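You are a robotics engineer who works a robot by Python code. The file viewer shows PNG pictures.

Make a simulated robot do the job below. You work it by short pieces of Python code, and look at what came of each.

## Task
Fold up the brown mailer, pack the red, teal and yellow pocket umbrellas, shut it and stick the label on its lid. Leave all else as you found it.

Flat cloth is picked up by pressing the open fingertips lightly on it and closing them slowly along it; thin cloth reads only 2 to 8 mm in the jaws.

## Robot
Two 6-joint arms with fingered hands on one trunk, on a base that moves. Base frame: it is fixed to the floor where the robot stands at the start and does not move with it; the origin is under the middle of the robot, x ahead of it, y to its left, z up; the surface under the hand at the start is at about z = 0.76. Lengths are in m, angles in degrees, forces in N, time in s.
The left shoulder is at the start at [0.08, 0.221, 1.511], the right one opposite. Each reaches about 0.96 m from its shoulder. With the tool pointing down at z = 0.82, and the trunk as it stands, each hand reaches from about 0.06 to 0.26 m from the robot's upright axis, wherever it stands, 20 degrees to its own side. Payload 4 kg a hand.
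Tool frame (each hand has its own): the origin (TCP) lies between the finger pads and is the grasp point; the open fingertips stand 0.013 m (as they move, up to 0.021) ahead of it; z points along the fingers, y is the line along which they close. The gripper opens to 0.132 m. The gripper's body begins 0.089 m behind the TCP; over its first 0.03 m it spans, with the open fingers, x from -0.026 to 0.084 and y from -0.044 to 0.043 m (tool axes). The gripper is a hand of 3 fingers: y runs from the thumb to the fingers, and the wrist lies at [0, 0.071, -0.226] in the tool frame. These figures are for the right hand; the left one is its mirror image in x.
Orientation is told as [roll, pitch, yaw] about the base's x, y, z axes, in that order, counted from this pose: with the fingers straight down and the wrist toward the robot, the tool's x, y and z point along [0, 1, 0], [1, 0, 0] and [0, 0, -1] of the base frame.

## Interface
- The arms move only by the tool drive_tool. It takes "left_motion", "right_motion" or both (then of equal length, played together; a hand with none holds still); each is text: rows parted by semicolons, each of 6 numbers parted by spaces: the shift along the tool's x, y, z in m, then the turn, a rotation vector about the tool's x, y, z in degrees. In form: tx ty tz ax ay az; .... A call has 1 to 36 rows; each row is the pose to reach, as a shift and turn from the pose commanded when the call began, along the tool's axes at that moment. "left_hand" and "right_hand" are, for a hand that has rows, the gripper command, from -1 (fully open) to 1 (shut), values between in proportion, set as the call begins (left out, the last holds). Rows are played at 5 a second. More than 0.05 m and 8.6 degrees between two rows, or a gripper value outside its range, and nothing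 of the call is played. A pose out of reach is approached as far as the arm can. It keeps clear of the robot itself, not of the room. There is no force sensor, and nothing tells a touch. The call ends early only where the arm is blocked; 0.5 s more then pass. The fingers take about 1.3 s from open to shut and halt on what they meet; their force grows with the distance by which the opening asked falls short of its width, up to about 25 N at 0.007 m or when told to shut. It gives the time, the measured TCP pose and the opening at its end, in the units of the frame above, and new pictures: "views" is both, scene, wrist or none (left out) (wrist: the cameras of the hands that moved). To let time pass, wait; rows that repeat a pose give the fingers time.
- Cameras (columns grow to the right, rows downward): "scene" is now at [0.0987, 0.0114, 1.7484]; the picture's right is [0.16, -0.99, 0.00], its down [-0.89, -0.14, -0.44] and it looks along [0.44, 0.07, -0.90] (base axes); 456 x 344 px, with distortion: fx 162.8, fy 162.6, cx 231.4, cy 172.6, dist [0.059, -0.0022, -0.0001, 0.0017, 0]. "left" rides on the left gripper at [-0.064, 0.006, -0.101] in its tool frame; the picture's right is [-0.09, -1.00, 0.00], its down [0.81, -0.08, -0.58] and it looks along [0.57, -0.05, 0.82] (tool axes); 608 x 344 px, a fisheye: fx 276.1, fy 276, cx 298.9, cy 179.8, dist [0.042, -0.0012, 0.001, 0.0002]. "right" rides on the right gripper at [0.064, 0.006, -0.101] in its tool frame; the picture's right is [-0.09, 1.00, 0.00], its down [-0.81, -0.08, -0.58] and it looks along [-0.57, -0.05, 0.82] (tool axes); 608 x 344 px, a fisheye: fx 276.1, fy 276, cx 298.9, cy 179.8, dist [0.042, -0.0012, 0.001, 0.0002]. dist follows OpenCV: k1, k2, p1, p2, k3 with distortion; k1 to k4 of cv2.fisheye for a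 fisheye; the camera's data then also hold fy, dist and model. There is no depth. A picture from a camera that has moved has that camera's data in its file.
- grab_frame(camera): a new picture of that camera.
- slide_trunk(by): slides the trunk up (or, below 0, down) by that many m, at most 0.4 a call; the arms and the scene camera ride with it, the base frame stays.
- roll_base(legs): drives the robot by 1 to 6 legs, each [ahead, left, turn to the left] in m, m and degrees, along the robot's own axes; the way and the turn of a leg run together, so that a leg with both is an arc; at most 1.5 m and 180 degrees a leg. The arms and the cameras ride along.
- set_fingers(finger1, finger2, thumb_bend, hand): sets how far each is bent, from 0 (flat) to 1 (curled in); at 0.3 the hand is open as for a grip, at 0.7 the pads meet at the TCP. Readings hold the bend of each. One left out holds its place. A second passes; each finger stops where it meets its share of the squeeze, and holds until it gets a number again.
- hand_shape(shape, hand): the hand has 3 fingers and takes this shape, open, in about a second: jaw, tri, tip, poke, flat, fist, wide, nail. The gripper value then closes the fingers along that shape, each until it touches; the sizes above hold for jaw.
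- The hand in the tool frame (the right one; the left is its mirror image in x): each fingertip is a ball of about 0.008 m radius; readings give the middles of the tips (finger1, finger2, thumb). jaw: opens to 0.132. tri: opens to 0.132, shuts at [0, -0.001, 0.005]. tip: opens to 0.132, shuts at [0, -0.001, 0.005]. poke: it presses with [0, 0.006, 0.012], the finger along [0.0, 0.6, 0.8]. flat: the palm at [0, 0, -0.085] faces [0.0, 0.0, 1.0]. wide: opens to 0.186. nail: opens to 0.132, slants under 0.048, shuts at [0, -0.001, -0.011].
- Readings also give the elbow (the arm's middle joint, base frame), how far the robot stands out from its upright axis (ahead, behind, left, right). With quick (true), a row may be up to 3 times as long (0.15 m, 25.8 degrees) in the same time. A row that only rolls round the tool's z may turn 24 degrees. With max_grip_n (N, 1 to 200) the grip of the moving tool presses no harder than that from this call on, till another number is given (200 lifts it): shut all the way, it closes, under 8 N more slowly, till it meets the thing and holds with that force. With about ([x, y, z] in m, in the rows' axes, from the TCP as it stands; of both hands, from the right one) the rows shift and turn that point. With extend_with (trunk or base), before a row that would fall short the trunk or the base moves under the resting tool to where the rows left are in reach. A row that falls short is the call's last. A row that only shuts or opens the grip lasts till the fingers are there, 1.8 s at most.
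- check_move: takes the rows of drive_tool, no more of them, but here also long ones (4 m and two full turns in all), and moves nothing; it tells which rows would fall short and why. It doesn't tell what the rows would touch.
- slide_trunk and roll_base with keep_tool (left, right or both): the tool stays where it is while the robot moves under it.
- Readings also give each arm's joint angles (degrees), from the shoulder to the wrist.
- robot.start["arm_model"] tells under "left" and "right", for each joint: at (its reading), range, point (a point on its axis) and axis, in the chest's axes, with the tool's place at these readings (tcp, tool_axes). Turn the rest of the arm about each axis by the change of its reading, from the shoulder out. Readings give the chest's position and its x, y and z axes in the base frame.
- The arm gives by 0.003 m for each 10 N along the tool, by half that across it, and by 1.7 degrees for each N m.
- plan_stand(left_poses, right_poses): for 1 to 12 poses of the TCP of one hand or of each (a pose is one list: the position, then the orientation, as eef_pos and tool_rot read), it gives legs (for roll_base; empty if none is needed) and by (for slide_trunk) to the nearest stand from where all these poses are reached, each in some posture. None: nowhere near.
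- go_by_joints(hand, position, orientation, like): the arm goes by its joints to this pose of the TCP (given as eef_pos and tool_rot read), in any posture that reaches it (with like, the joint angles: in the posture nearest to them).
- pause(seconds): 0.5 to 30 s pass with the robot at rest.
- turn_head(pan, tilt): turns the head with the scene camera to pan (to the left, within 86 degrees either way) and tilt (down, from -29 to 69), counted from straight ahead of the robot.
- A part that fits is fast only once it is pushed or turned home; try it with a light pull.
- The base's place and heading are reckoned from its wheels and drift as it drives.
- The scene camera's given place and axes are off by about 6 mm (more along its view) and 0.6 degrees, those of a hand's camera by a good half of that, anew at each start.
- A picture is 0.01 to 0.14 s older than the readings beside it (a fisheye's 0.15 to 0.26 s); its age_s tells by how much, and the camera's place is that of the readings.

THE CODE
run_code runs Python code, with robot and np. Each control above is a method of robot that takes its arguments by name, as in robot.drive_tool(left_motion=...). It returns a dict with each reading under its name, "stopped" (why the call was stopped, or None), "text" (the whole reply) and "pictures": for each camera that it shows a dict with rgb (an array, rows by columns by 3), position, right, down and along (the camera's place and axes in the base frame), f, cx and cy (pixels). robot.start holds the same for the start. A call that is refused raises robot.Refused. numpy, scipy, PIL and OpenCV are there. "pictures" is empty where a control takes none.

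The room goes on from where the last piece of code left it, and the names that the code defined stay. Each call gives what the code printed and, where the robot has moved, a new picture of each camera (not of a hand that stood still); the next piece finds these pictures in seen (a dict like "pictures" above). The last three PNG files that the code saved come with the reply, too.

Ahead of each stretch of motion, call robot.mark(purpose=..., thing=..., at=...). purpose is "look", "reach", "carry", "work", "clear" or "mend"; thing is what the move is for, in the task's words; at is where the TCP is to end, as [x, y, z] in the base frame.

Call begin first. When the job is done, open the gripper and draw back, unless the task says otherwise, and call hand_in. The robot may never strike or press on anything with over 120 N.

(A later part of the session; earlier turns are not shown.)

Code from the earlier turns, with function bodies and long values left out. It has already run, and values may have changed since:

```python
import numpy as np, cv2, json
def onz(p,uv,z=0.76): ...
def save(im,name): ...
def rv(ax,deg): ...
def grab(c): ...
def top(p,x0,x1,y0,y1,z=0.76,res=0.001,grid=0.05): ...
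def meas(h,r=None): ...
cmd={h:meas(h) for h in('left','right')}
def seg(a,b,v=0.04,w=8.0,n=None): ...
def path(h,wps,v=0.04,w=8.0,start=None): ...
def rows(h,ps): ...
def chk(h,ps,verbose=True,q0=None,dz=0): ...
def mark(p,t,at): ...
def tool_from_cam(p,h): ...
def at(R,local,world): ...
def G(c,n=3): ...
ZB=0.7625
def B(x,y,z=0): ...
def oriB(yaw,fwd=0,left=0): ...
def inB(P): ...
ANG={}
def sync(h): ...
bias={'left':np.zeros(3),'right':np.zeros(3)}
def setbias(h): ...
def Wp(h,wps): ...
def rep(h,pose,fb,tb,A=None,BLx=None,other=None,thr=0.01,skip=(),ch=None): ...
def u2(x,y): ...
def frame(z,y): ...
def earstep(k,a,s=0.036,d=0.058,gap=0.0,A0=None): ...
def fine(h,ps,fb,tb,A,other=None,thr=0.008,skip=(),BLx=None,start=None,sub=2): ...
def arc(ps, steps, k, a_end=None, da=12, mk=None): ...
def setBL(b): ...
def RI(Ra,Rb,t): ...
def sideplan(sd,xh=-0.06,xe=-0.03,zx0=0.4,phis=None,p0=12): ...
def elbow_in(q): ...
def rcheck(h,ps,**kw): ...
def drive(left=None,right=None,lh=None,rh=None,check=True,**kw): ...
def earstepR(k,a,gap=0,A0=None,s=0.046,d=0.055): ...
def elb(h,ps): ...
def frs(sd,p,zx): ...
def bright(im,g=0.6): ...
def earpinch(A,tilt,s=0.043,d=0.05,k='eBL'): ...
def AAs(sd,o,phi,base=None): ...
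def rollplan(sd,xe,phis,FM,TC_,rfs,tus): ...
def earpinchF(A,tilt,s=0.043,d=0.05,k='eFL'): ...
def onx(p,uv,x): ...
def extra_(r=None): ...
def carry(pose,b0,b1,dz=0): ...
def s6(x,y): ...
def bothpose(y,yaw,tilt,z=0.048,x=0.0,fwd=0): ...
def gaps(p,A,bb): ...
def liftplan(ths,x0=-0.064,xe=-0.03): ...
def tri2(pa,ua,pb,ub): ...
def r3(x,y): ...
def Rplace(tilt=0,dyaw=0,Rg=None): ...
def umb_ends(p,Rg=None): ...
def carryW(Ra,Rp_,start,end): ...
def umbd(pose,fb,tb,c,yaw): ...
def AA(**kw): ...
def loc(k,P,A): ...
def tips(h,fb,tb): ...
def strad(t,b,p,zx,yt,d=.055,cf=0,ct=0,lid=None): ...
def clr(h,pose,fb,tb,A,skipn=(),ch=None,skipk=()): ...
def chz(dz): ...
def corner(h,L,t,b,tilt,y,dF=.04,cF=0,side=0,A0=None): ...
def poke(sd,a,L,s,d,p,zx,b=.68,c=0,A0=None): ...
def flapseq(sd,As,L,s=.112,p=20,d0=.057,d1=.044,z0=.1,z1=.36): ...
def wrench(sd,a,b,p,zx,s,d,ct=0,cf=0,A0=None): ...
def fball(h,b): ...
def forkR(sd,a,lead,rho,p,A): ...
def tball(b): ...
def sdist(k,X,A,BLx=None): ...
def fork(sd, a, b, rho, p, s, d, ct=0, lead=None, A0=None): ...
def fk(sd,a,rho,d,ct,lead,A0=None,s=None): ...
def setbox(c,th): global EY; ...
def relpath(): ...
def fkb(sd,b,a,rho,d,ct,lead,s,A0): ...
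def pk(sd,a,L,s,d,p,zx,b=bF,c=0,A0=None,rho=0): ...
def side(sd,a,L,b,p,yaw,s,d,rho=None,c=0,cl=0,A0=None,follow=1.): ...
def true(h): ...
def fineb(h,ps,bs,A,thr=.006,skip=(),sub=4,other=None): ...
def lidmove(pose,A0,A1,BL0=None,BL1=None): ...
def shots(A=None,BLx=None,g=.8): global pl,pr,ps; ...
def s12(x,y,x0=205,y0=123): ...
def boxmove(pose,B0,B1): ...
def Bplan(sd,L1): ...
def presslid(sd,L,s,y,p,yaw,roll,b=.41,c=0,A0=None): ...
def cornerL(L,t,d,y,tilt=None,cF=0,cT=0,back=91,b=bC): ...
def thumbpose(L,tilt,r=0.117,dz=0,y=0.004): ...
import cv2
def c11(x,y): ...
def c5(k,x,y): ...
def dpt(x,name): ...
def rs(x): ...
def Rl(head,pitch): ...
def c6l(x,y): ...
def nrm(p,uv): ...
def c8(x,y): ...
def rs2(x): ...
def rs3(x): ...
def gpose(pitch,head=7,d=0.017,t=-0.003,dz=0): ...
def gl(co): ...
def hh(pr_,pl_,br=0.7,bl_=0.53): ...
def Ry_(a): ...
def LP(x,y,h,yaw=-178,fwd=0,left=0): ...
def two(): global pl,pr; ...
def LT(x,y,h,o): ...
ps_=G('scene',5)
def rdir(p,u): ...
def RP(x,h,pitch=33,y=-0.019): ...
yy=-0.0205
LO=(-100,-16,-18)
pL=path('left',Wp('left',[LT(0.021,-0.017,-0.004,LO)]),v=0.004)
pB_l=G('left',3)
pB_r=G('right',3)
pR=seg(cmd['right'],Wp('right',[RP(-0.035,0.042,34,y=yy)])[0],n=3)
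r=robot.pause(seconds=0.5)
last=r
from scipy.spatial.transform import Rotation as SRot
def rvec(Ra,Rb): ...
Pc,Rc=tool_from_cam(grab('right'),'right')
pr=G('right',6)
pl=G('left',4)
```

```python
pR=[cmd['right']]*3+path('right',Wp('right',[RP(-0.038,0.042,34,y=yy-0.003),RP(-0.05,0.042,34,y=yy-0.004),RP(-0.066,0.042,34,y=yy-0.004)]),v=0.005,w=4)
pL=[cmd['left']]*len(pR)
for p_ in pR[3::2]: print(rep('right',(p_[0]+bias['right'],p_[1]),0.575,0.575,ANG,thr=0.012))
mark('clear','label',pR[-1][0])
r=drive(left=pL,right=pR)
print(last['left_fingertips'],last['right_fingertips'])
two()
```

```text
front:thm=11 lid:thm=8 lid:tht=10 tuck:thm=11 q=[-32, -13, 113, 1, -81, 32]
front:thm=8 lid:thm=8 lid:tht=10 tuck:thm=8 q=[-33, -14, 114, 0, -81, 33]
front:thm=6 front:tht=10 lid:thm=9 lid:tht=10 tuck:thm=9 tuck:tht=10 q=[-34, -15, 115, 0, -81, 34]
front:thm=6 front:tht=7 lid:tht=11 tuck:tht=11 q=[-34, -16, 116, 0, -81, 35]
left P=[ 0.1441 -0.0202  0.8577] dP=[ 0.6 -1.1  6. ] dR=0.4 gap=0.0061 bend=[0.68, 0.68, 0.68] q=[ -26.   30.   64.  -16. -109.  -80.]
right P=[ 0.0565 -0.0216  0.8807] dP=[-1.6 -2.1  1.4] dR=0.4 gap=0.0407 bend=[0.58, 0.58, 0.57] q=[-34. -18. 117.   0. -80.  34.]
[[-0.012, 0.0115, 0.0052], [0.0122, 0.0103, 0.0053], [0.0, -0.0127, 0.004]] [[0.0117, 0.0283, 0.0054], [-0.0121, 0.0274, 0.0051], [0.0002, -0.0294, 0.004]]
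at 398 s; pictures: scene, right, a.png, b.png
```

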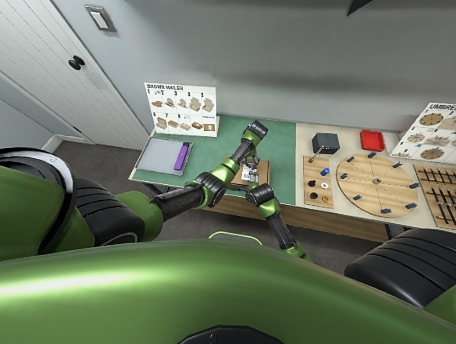

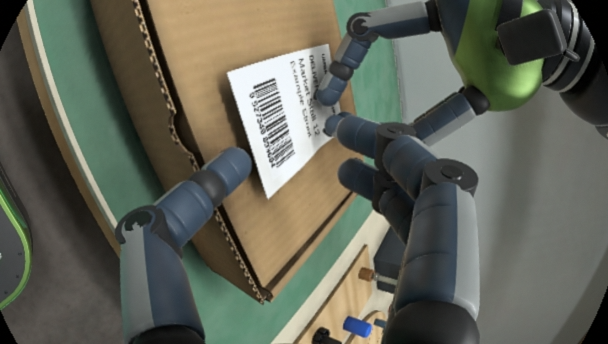

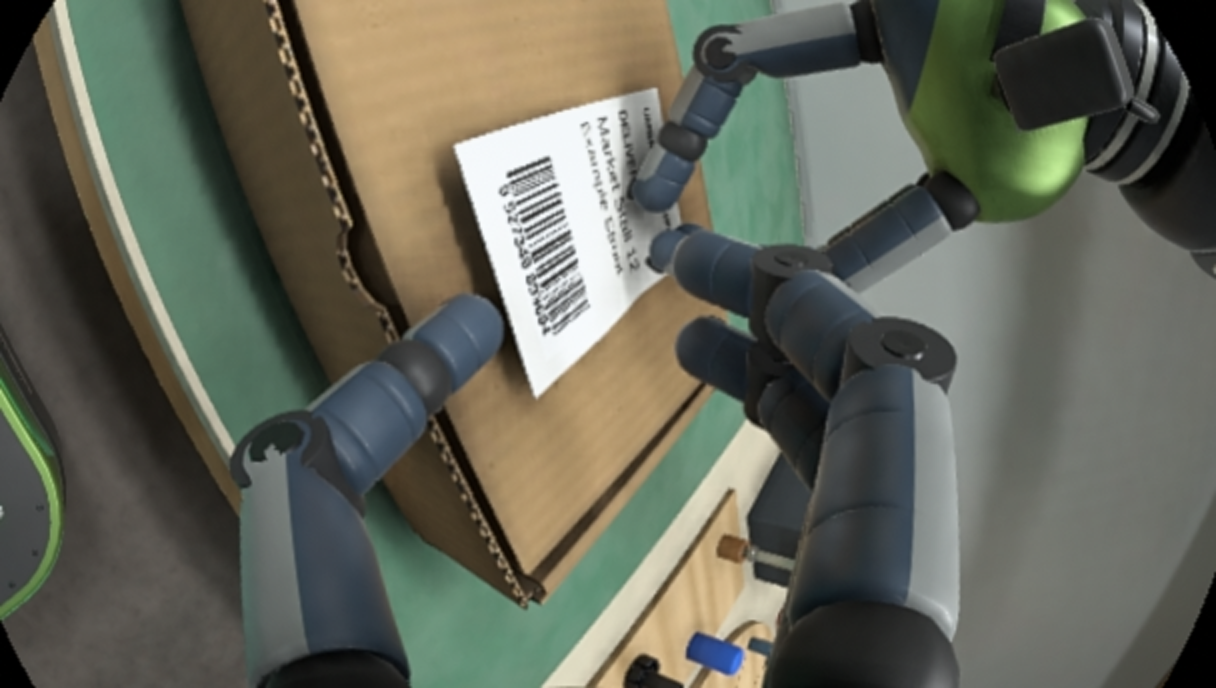

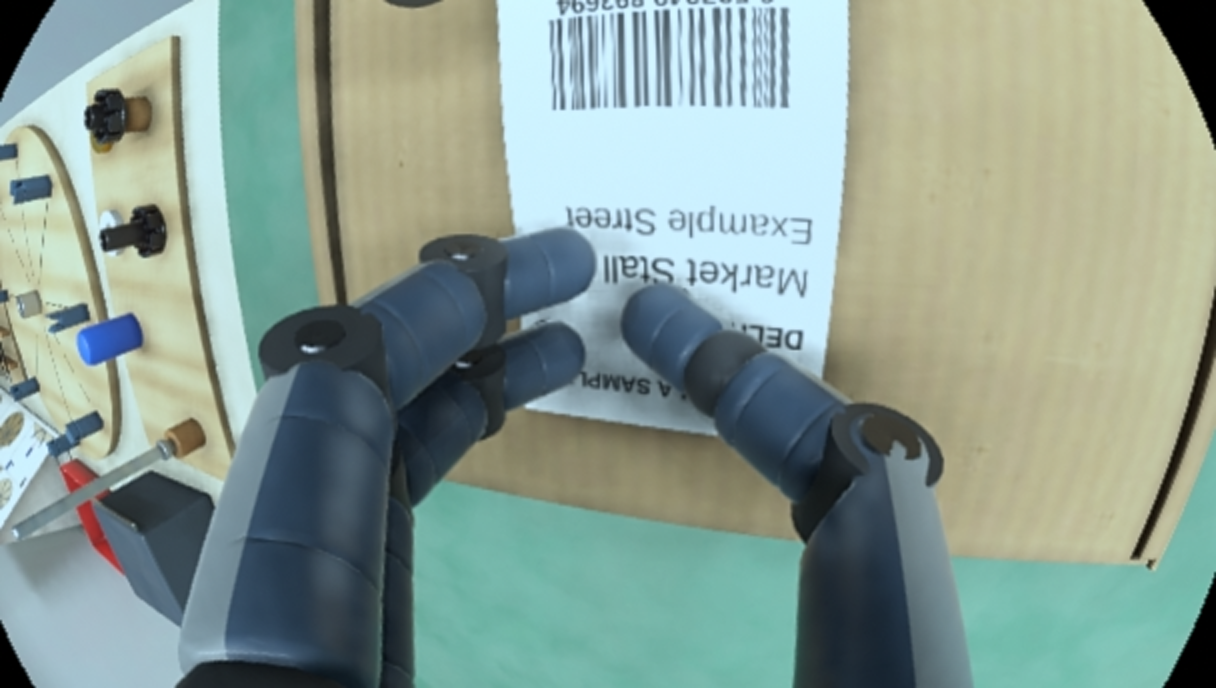

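```python
for z in (0.077,0.082,0.087,0.092):
    a_=inB(onz(pr,u2(454,146),ZB+z)[0]); b_=inB(onz(pr,u2(536,398),ZB+z)[0]); print(z,np.round(a_,4),np.round(b_,4),round(np.linalg.norm(a_-b_),4))
print('far-left R',np.round(inB(onz(pr,u2(656,88),ZB+0.079)[0]),4),'back',[np.round(inB(onz(pr,u2(*u),ZB+0.079)[0]),4) for u in [(665,5),(681,70),(709,215)]], 'front',[np.round(inB(onz(pr,u2(*u),ZB+0.075)[0]),4) for u in [(293,10),(368,225),(527,572)]])
print('L far',[np.round(inB(onz(pl,u2(*u),ZB+0.079)[0]),4) for u in [(526,408),(712,435)]],'L left edge',[np.round(inB(onz(pl,u2(*u),ZB+0.079)[0]),4) for u in [(824,375),(840,200),(849,10)]],'L right edge',[np.round(inB(onz(pl,u2(*u),ZB+0.079)[0]),4) for u in [(521,325),(514,225),(497,10)]])
print('L back',[np.round(inB(onz(pl,u2(*u),ZB+0.079)[0]),4) for u in [(445,482),(790,540),(1130,562)]])
save(cv2.resize((255*(pr['rgb'][35:215,200:350]/255.)**0.8).astype(np.uint8),None,fx=6,fy=6,interpolation=cv2.INTER_CUBIC),'a.png')
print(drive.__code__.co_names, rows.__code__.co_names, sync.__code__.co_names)
```

```text
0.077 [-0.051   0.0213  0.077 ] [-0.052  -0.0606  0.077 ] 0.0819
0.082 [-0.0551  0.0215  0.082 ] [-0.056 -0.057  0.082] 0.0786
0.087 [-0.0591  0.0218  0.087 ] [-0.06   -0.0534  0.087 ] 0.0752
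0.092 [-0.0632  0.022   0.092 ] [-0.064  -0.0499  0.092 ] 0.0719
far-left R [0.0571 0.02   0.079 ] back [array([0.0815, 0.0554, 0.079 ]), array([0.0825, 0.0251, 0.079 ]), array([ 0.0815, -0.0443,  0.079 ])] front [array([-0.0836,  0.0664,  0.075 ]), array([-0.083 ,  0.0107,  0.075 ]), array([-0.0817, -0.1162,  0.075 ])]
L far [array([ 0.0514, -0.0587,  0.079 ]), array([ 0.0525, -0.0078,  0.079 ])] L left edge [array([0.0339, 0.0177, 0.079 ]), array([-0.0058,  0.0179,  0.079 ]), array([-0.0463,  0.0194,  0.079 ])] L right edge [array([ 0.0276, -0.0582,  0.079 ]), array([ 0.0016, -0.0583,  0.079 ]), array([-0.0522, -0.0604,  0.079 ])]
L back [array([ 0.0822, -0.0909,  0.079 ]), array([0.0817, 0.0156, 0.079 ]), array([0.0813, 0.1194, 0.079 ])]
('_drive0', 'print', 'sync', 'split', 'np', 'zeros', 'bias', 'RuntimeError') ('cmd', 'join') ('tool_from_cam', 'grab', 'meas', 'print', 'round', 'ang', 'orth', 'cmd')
at 398 s; pictures: a.png
```

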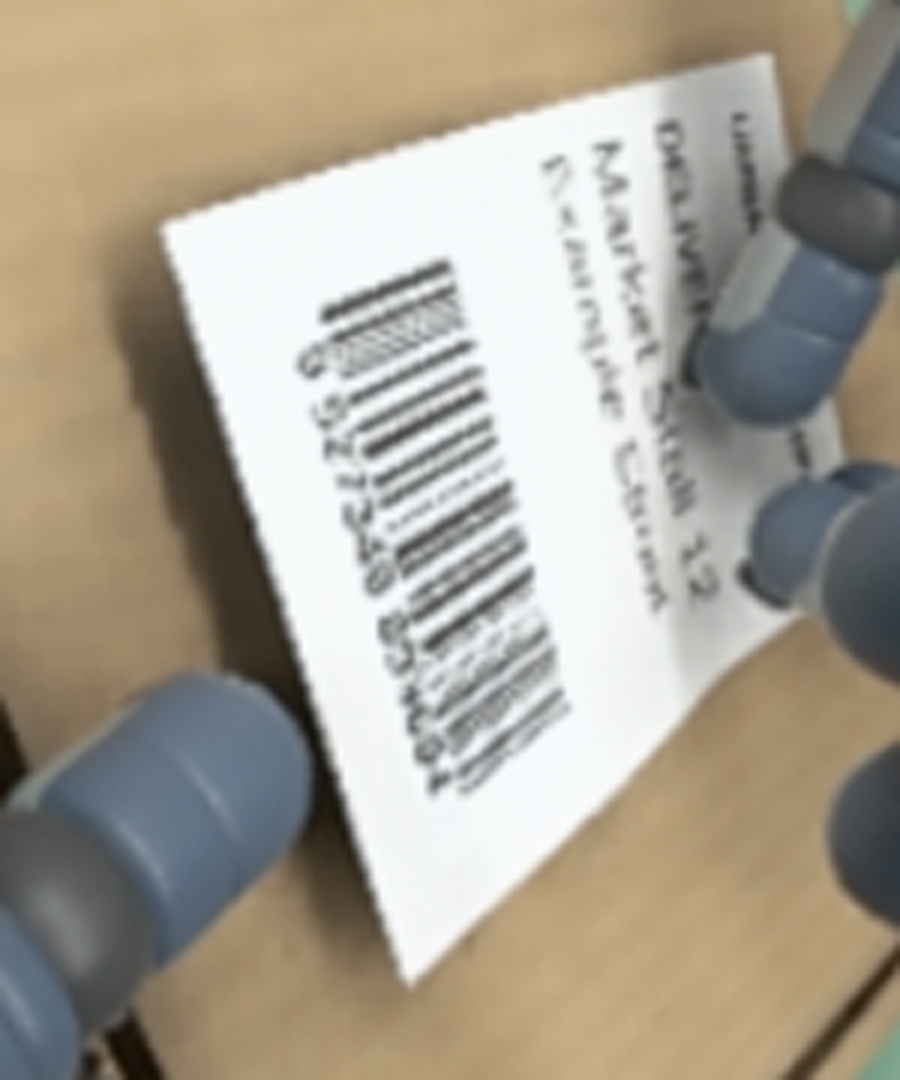

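```python
def DAB(x,y,h,yaw):
    zl=0.0785-(0.0825-x)*0.0175
    return at(oriB(yaw,0,0),np.array([0,0,0.0045]),B(x,y,zl+0.008+h))
for yaw in (-90,-105,-180):
    for x in (-0.04,0.035):
        print(yaw,x,rep('left',DAB(x,-0.019,0.01,yaw),0.6,0.6,ANG,thr=0.001))
rgo=(B(-0.145,-0.15,0.15),Rl(22,34))
pR=path('right',Wp('right',[RP(-0.095,0.05,34,y=-0.035),rgo]),v=0.025,w=6)
chk('right',pR); elb('right',pR); fineb('right',pR,0.575,ANG,thr=0.012)
for yaw in (-90,-180): print(hh(rgo,DAB(-0.04,-0.03,0,yaw),0.575,0.6))
```

```text
-90 -0.04  q=[-38, 19, 78, -35, -121, -63]
-90 0.035  q=[-33, 30, 62, -35, -113, -63]
-105 -0.04  q=[-39, 17, 82, -39, -113, -76]
-105 0.035  q=[-34, 27, 67, -39, -106, -77]
-180 -0.04  q=[-37, 4, 99, -25, -71, -141]
-180 0.035  q=[-31, 13, 87, -22, -67, -145]
right 8 rows; ik err 0.0000 min [-37. -36. 118.  -1. -82. -17.] max [ -5. -19. 132.   5. -80.  37.] end [ -5. -36. 132.   5. -82. -17.] maxstep 11.0
[(0.007, -0.271), (-0.004, -0.281), (-0.023, -0.286), (-0.043, -0.287), (-0.062, -0.284), (-0.081, -0.275), (-0.098, -0.259), (-0.11, -0.237)]
   0 front:thm=10 front:tht=8 [-36, -19, 118, -1, -81, 36] 
   7  [-5, -36, 133, 4, -82, -16] 
(np.float64(0.073), np.str_('f1m'), np.str_('cam'))
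(np.float64(0.086), np.str_('f1t'), np.str_('f2p'))
at 398 s; pictures: none, as the robot has not moved
```

```python
rgo=(B(-0.125,-0.165,0.15),Rl(26,34))
pR=path('right',Wp('right',[RP(-0.095,0.05,34,y=-0.035),rgo]),v=0.022,w=6)
chk('right',pR); elb('right',pR)
wl=[LT(0.023,-0.015,0.018,LO),DAB(0.02,-0.003,0.022,-180)]
pL=path('left',Wp('left',wl[:1]),v=0.008,w=8)
pL=pL+path('left',Wp('left',wl[1:]),v=0.01,w=8.3,start=pL[-1])
chk('left',pL); fineb('left',pL,0.6,ANG,thr=0.008)
print([float(hh(pR[min(i,len(pR)-1)],p_,0.575,0.6)[0]) for i,p_ in enumerate(pL)])
mark('reach','label',wl[-1][0])
r=drive(left=pL,right=pR,lh=0.5)
print(last['left_fingertips']); setbias('left')
two()
```

```text
right 9 rows; ik err 0.0000 min [-37. -31. 118.  -1. -85. -29.] max [  4. -19. 130.   8. -80.  37.] end [  4. -31. 130.   8. -85. -29.] maxstep 10.0
[(0.007, -0.271), (-0.004, -0.281), (-0.021, -0.283), (-0.038, -0.282), (-0.054, -0.275), (-0.068, -0.264), (-0.078, -0.249), (-0.085, -0.231), (-0.086, -0.212)]
left 13 rows; ik err 0.0001 min [ -31.   10.   62.  -27. -111. -147.] max [-26.  30.  93. -16. -69. -81.] end [ -31.   10.   93.  -21.  -69. -147.] maxstep 7.0
   0 lid:thm=2 lid:tht=-6 [-26, 30, 62, -16, -108, -81] 
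   1 lid:tht=1 [-26, 30, 64, -17, -110, -81] 
   12  [-31, 10, 93, -21, -69, -147] 
[0.051, 0.066, 0.07, 0.072, 0.076, 0.084, 0.096, 0.111, 0.125, 0.125, 0.126, 0.13, 0.135]
left P=[0.1424 0.0045 0.8763] dP=[ 0.3 -0.1  1.9] dR=0.3 gap=0.0319 bend=[0.6, 0.6, 0.6] q=[ -31.   10.   94.  -22.  -70. -147.]
right P=[ 0.0024 -0.1641  0.9106] dP=[-1.3 -2.2  1.3] dR=0.5 gap=0.0407 bend=[0.58, 0.58, 0.57] q=[  5. -32. 132.   8. -86. -30.]
[[-0.0127, 0.0236, 0.0057], [0.0114, 0.024, 0.0045], [0.0004, -0.0259, 0.0043]]
bias left [1.2 0.1 0.4]
at 402 s; pictures: scene, right, left, a.png, b.png
```

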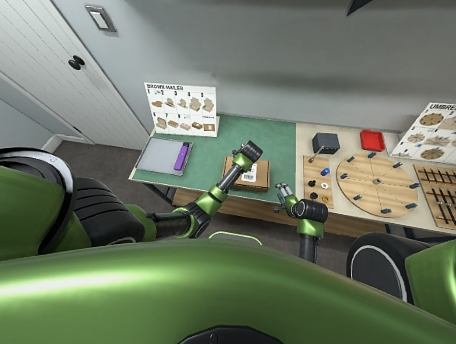

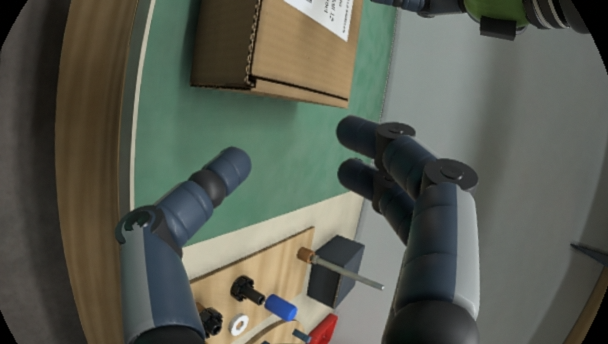

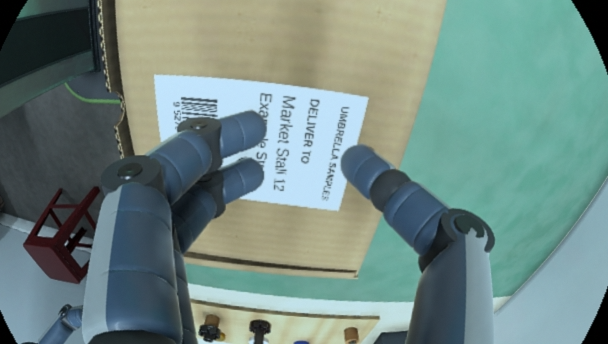

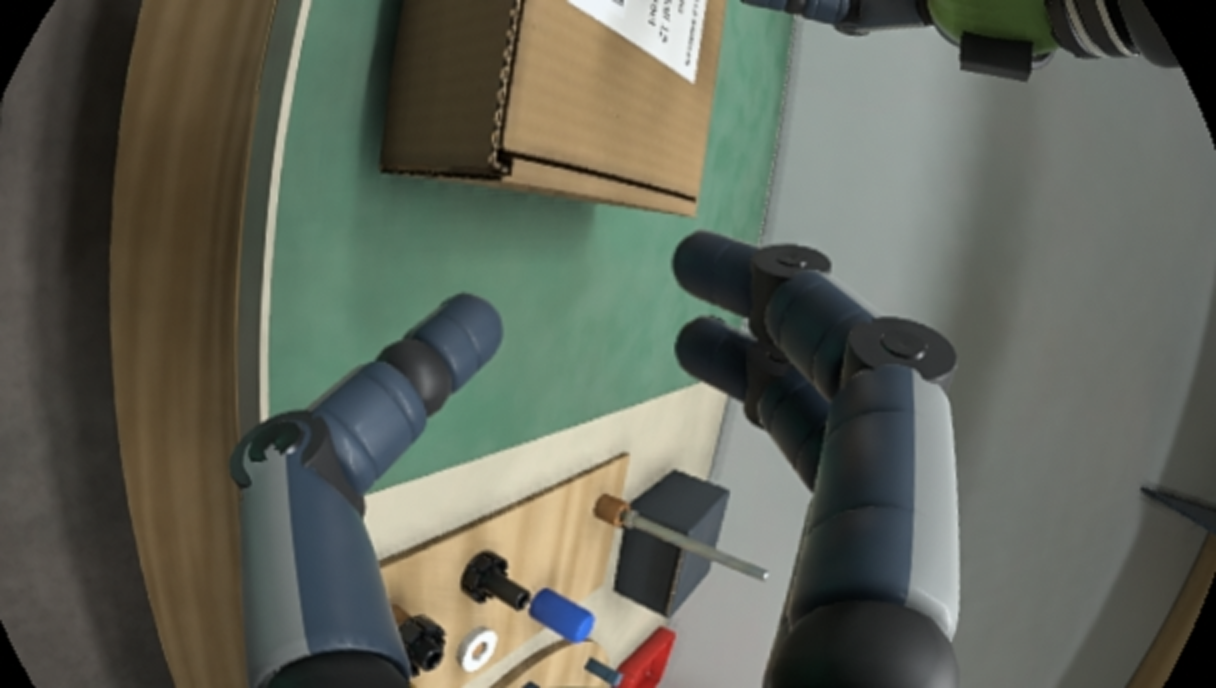

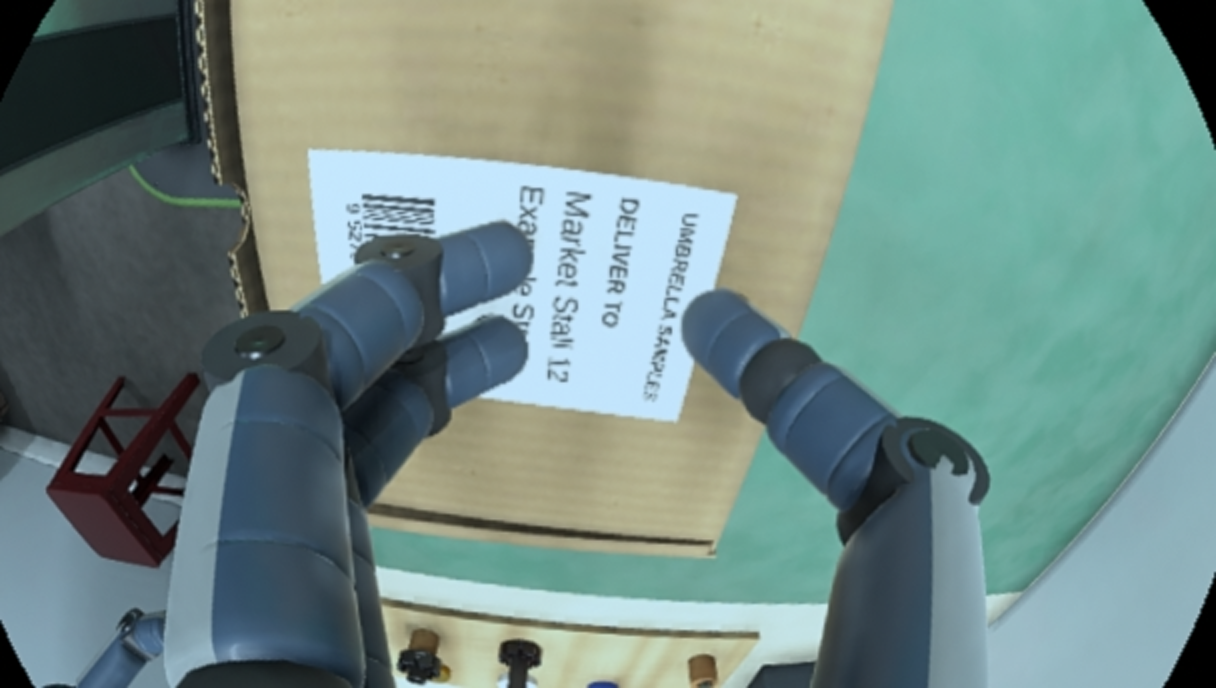

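```python
def zl(x): return 0.0785-(0.0825-x)*0.0175
def onlid(p,u):
    z=0.078
    for _ in range(3):
        q_=inB(onz(p,u,ZB+z)[0]); z=zl(q_[0])
    return np.round(q_,4)
print([onlid(pl,u2(*u)) for u in [(308,149),(737,194),(676,421)]],'back',[onlid(pl,u2(*u)) for u in [(891,5),(828,250),(712,545)]],'front',[onlid(pl,u2(*u)) for u in [(232,10),(246,180)]],'right',[onlid(pl,u2(*u)) for u in [(380,506),(710,541)]])
pC_l=pl
pts=[(0.020,-0.003),(0.020,-0.036),(-0.003,-0.036),(-0.003,-0.003),(-0.026,-0.003),(-0.026,-0.036)]
def dabrows(pts,start,depth=-0.0045,hop=0.008):
    out=[]; cur=start
    for x,y in pts:
        a_,b_,c_=Wp('left',[DAB(x,y,hop,-180),DAB(x,y,0.001,-180),DAB(x,y,depth,-180)])
        d_=np.linalg.norm(a_[0]-cur[0])
        out+=seg(cur,a_,n=max(1,int(np.ceil(d_/0.018))))+[b_,c_,c_,c_,a_]
        cur=a_
    return out
pL=dabrows(pts[:1],cmd['left'])[:-1]
print(len(pL)); chk('left',pL)
mark('work','label',DAB(*pts[0],0,-180)[0])
r=drive(left=pL)
print(last['left_fingertips'], np.round(tool_from_cam(grab('left'),'left')[0]-cmd['left'][0],4))
two()
```

```text
[array([-0.0594,  0.0215,  0.076 ]), array([0.0526, 0.018 , 0.078 ]), array([ 0.0504, -0.0583,  0.0779])] back [array([0.0813, 0.0727, 0.0785]), array([0.0815, 0.0065, 0.0785]), array([ 0.0787, -0.1242,  0.0784])] front [array([-0.0796,  0.0597,  0.0757]), array([-0.0809,  0.0128,  0.0756])] right [array([-0.0569, -0.1185,  0.0761]), array([ 0.0772, -0.1215,  0.0784])]
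5
left 5 rows; ik err 0.0001 min [ -31.   10.   90.  -22.  -68. -146.] max [ -31.   10.   92.  -21.  -66. -145.] end [ -31.   10.   90.  -22.  -66. -145.] maxstep 2.0
left P=[0.143  0.0063 0.854 ] dP=[1.9 1.1 6.5] dR=0.8 gap=0.0326 bend=[0.6, 0.6, 0.6] q=[ -31.   10.   91.  -22.  -66. -145.]
[[-0.0127, 0.0236, 0.0057], [0.0114, 0.024, 0.0045], [-0.0004, -0.025, 0.0041]] [0.0025 0.0013 0.0043]
at 403 s; pictures: scene, left, a.png, b.png
```

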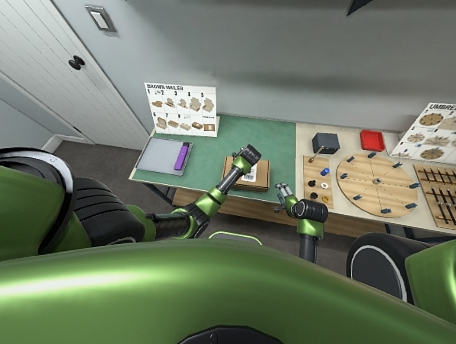

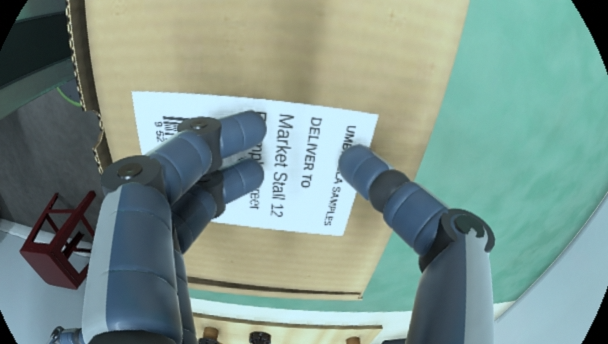

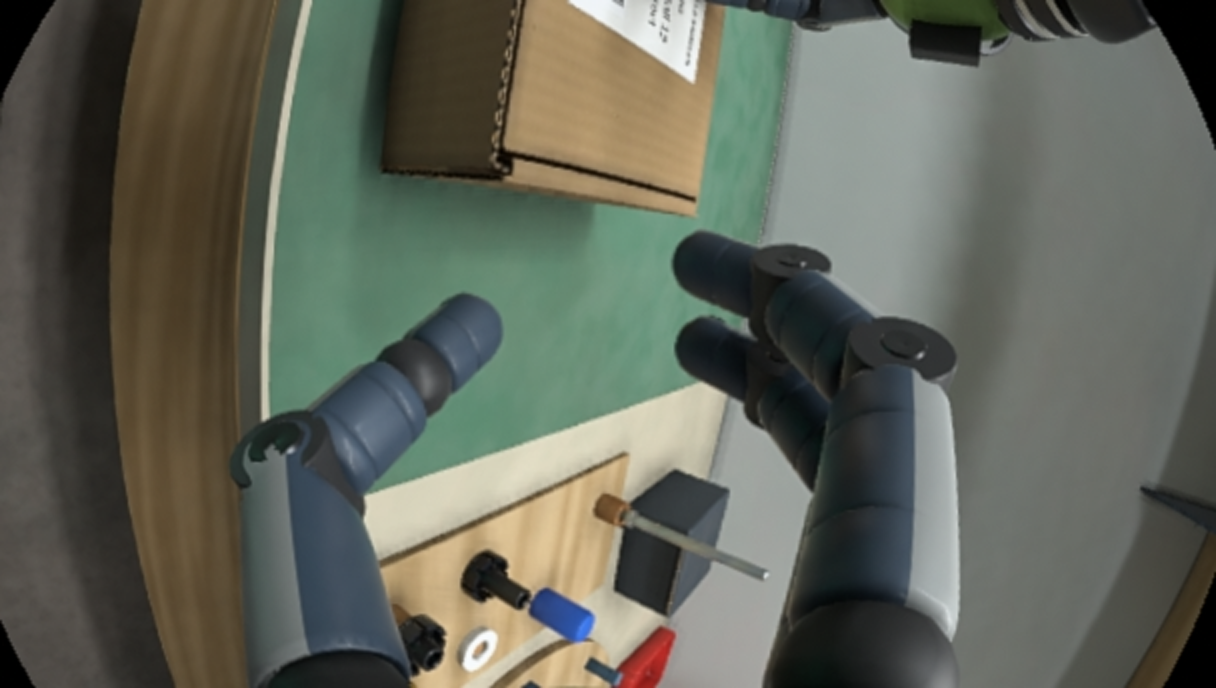

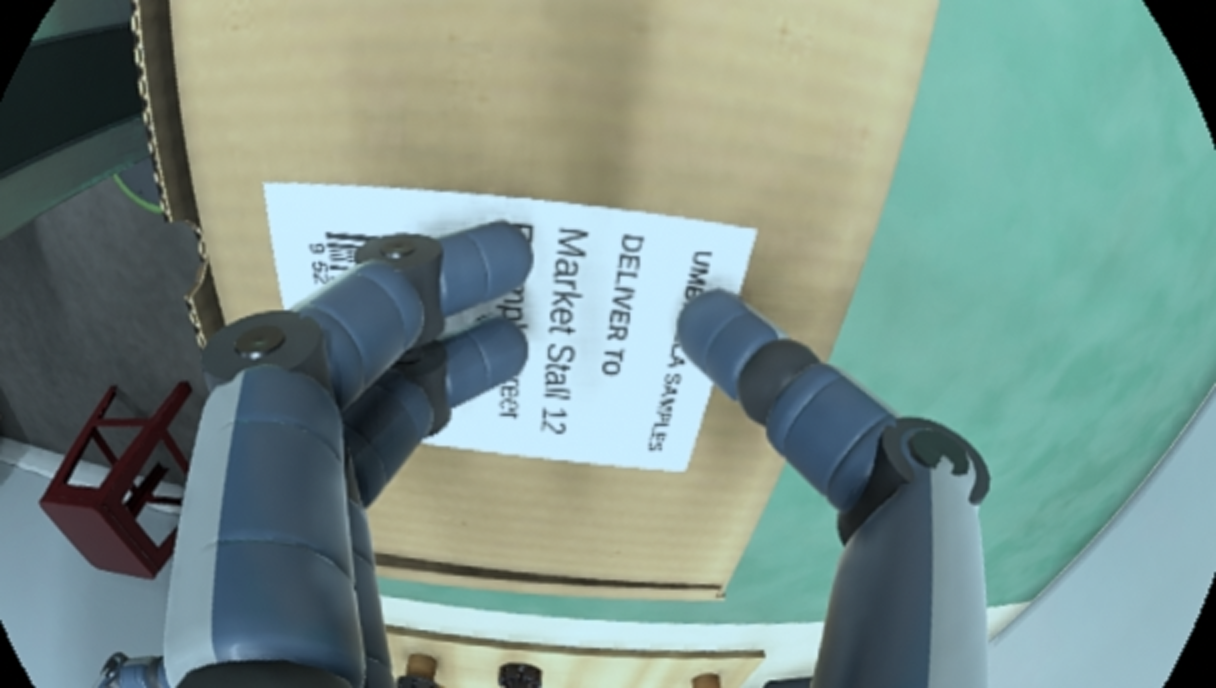

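```python
up0=Wp('left',[DAB(*pts[0],0.008,-180)])[0]
pL=[up0]+dabrows([(0.019,-0.036),(-0.003,-0.035),(-0.003,-0.002),(-0.026,-0.001),(-0.026,-0.034)],up0)[:-1]
print(len(pL)); chk('left',pL)
mark('work','label',DAB(-0.026,-0.034,0,-180)[0])
r=drive(left=pL)
print(last['left_fingertips'], np.round(tool_from_cam(grab('left'),'left')[0]-cmd['left'][0],4))
two()
```

```text
35
left 35 rows; ik err 0.0001 min [ -38.    4.   86.  -25.  -71. -146.] max [ -31.   13.   99.  -21.  -66. -139.] end [ -38.    7.   93.  -25.  -69. -139.] maxstep 2.0
left P=[ 0.098  -0.0277  0.8522] dP=[ 1.8 -0.5  5.5] dR=0.7 gap=0.0337 bend=[0.6, 0.6, 0.6] q=[ -38.    7.   95.  -26.  -70. -138.]
[[-0.0127, 0.0236, 0.0057], [0.0114, 0.024, 0.0045], [-0.0004, -0.025, 0.0041]] [0.0012 0.0007 0.0053]
at 410 s; pictures: scene, left, a.png, b.png
```

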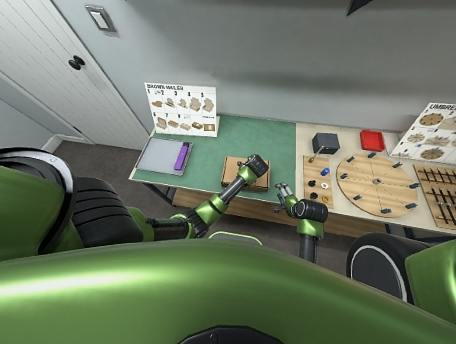

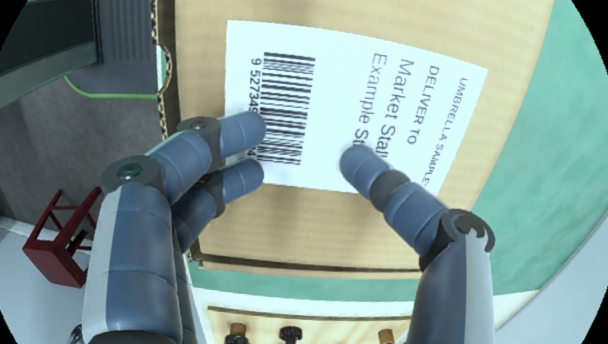

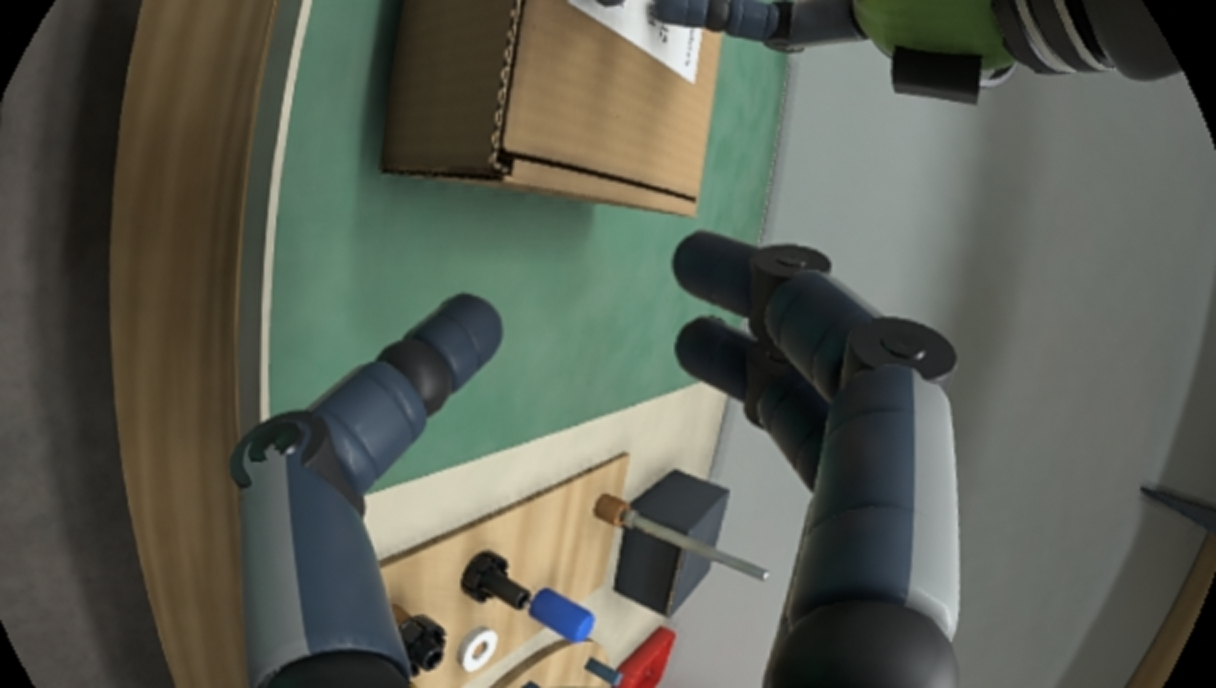

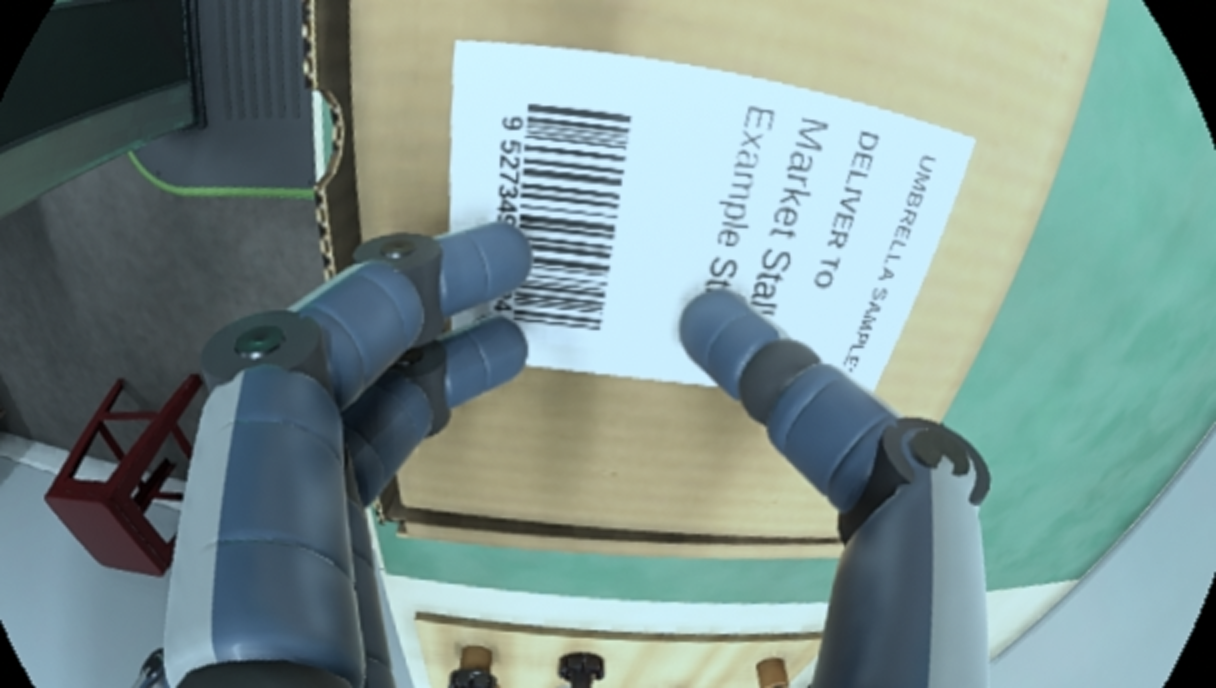

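```python
pD_l,pD_r=pl,pr
a_,b_=Wp('left',[DAB(-0.026,-0.034,-0.0008,-180),DAB(-0.026,-0.027,-0.0008,-180)])
pL=[a_,a_]+seg(a_,b_,n=4)
mark('work','label',b_[0])
r=drive(left=pL)
print(last['left_fingertips'], np.round(tool_from_cam(grab('left'),'left')[0]-cmd['left'][0],4))
two()
save(np.hstack([top(p_,0.02,0.22,-0.14,0.07,z=ZB+0.077,res=0.0003,grid=0.02) for p_ in (pD_l,pl)]),'b.png')
save(cv2.resize(np.vstack([p_['rgb'][0:115,180:380] for p_ in (pD_r,pr)]),None,fx=5,fy=5,interpolation=cv2.INTER_CUBIC),'a.png')
```

```text
left P=[ 0.0959 -0.0218  0.854 ] dP=[-0.1 -1.6  3.6] dR=0.3 gap=0.0326 bend=[0.6, 0.6, 0.6] q=[ -37.    6.   96.  -25.  -70. -140.]
[[-0.0127, 0.0236, 0.0057], [0.0114, 0.024, 0.0045], [0.0, -0.0259, 0.004]] [ 0.0008 -0.0009  0.0016]
at 412 s; pictures: scene, left, b.png, a.png
```

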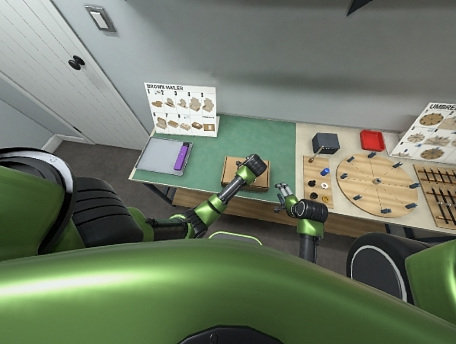

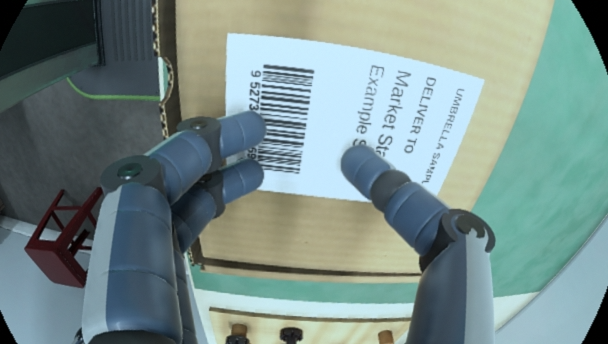

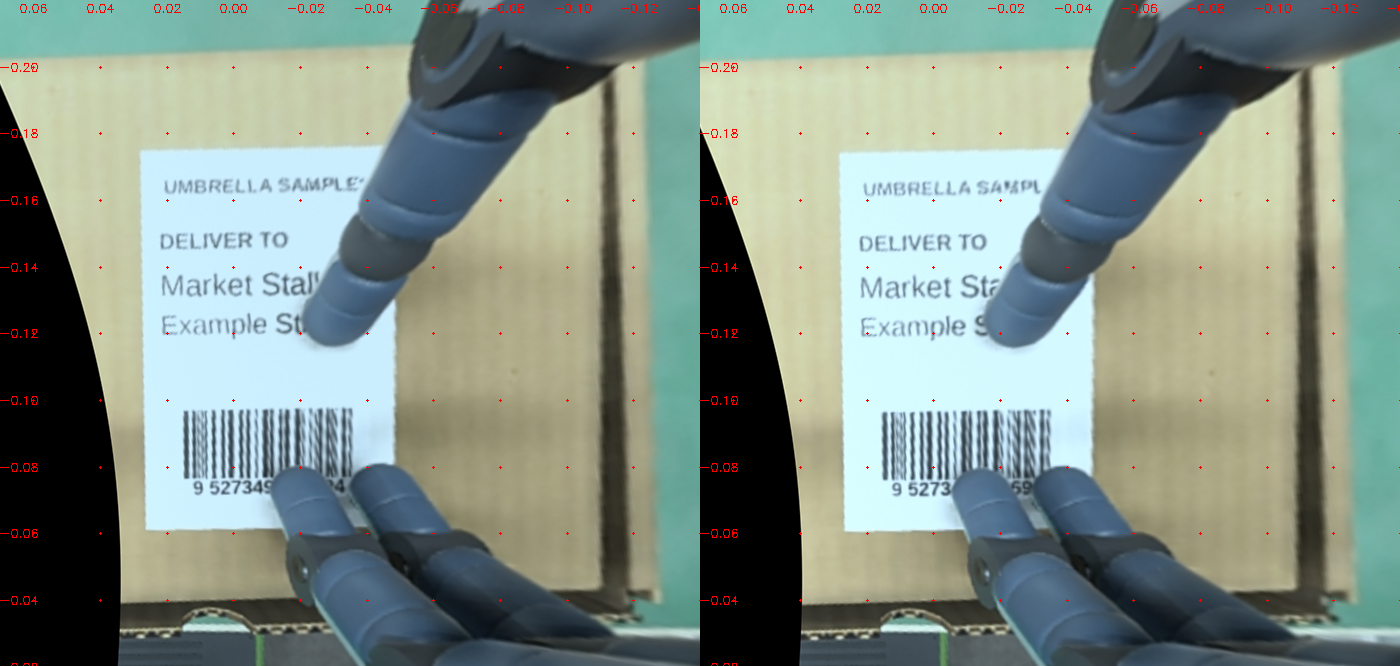

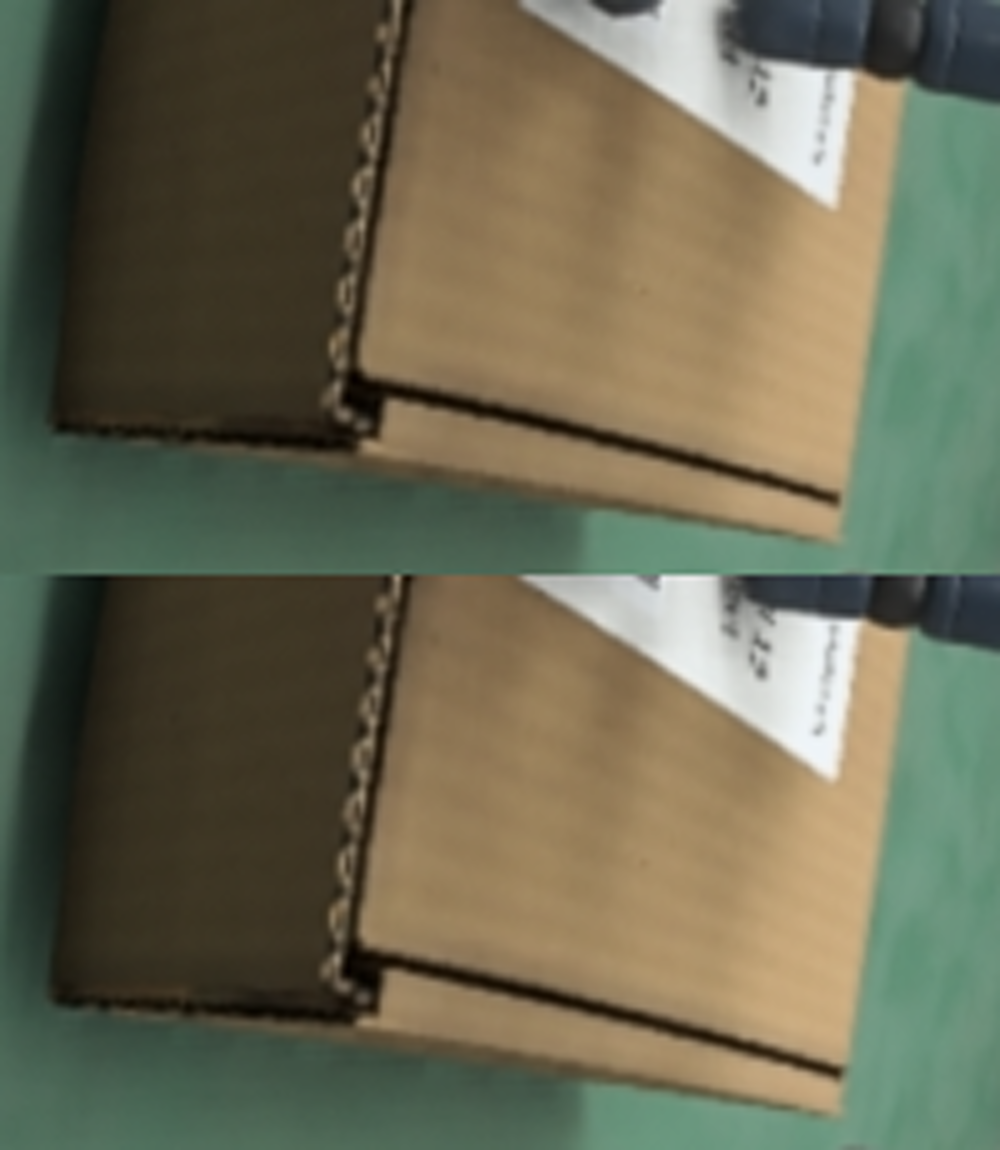

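```python
p1_=path('left',Wp('left',[DAB(-0.026,-0.027,0.025,-180)]),v=0.012)
lend=(np.array([0.02,0.16,1.01]),oriB(-160,5,0))
pL=path('left',Wp('left',[(np.array([0.085,0.02,0.94]),oriB(-175,2,0)),lend]),v=0.03,w=8,start=p1_[-1])
rend=(np.array([0.015,-0.215,1.01]),Rl(22,36))
pR=path('right',Wp('right',[rend]),v=0.018,w=6)
chk('left',p1_+pL); elb('left',pL); chk('right',pR); elb('right',pR)
fineb('right',pR,0.3,ANG,thr=0.03)
print([float(hh(pR[min(i,len(pR)-1)],p_,0.3,0.3)[0]) for i,p_ in enumerate(pL)])
print([rep('left',p_,0.3,0.3,ANG,thr=0.02) for p_ in pL[:3]])
```

```text
left 12 rows; ik err 0.0001 min [ -37.   -9.   96.  -27.  -92. -147.] max [ -21.    6.  139.  -24.  -71. -140.] end [ -21.   -9.  139.  -27.  -92. -147.] maxstep 5.0
[(0.135, 0.177), (0.131, 0.181), (0.128, 0.185), (0.115, 0.195), (0.102, 0.204), (0.09, 0.212), (0.078, 0.219), (0.066, 0.224), (0.055, 0.228)]
right 7 rows; ik err 0.0000 min [   6.  -31.  133.    8. -109.  -33.] max [ 16. -23. 144.   9. -88. -30.] end [  16.  -23.  144.    9. -109.  -33.] maxstep 4.0
[(-0.082, -0.207), (-0.077, -0.202), (-0.071, -0.199), (-0.063, -0.196), (-0.054, -0.194), (-0.044, -0.192), (-0.032, -0.192)]
   6  [15, -23, 144, 9, -109, -33] 
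[0.101, 0.12, 0.139, 0.17, 0.199, 0.216, 0.236, 0.257, 0.279]
[' q=[-36, 5, 104, -25, -76, -142]', ' q=[-35, 4, 108, -25, -80, -143]', ' q=[-34, 4, 113, -26, -83, -144]']
at 412 s; pictures: none, as the robot has not moved
```

```python
rend=(np.array([0.0,-0.175,0.995]),Rl(20,30))
pR=path('right',Wp('right',[rend]),v=0.016,w=6)
chk('right',pR); elb('right',pR)
rc=rcheck('right',pR)
if 'every row is in reach' in rc['text']:
    mark('clear','mailer',lend[0])
    r=drive(left=p1_)
    r=drive(left=pL,right=pR,lh=-1.0,rh=-1.0)
    ps_=G('scene',8); two()
    save(cv2.resize(ps_['rgb'][100:225,120:345],None,fx=7,fy=7,interpolation=cv2.INTER_CUBIC),'c.png')
```

```text
right 6 rows; ik err 0.0000 min [  4. -33. 133.   8. -92. -28.] max [  5. -32. 144.   8. -86. -23.] end [  5. -33. 144.   8. -92. -23.] maxstep 2.0
[(-0.089, -0.21), (-0.091, -0.209), (-0.093, -0.208), (-0.094, -0.208), (-0.095, -0.207), (-0.096, -0.206)]
check: ['every row is in reach', 'right fingertips at the last pose, as now bent (base frame): [[0.484, -0.04, 1.015], [0.48, -0.064, 1.015], [0.452, -0.049, 0.966]]']
left P=[ 0.0971 -0.0201  0.8787] dP=[1.2 0.1 2.5] dR=0.3 gap=0.0318 bend=[0.6, 0.6, 0.61] q=[ -37.    7.   99.  -25.  -74. -142.]
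left P=[0.0204 0.1591 1.011 ] dP=[ 1.6 -0.8  1.4] dR=0.4 gap=0.1317 bend=[0.3, 0.3, 0.29] q=[ -22.   -9.  139.  -28.  -93. -147.]
right P=[ 3.000e-04 -1.765e-01  9.929e-01] dP=[-0.7 -0.9  1.1] dR=0.3 gap=0.1319 bend=[0.3, 0.3, 0.26] q=[  6. -33. 144.   8. -93. -24.]
at 416 s; pictures: scene, right, left, a.png, b.png, c.png
```

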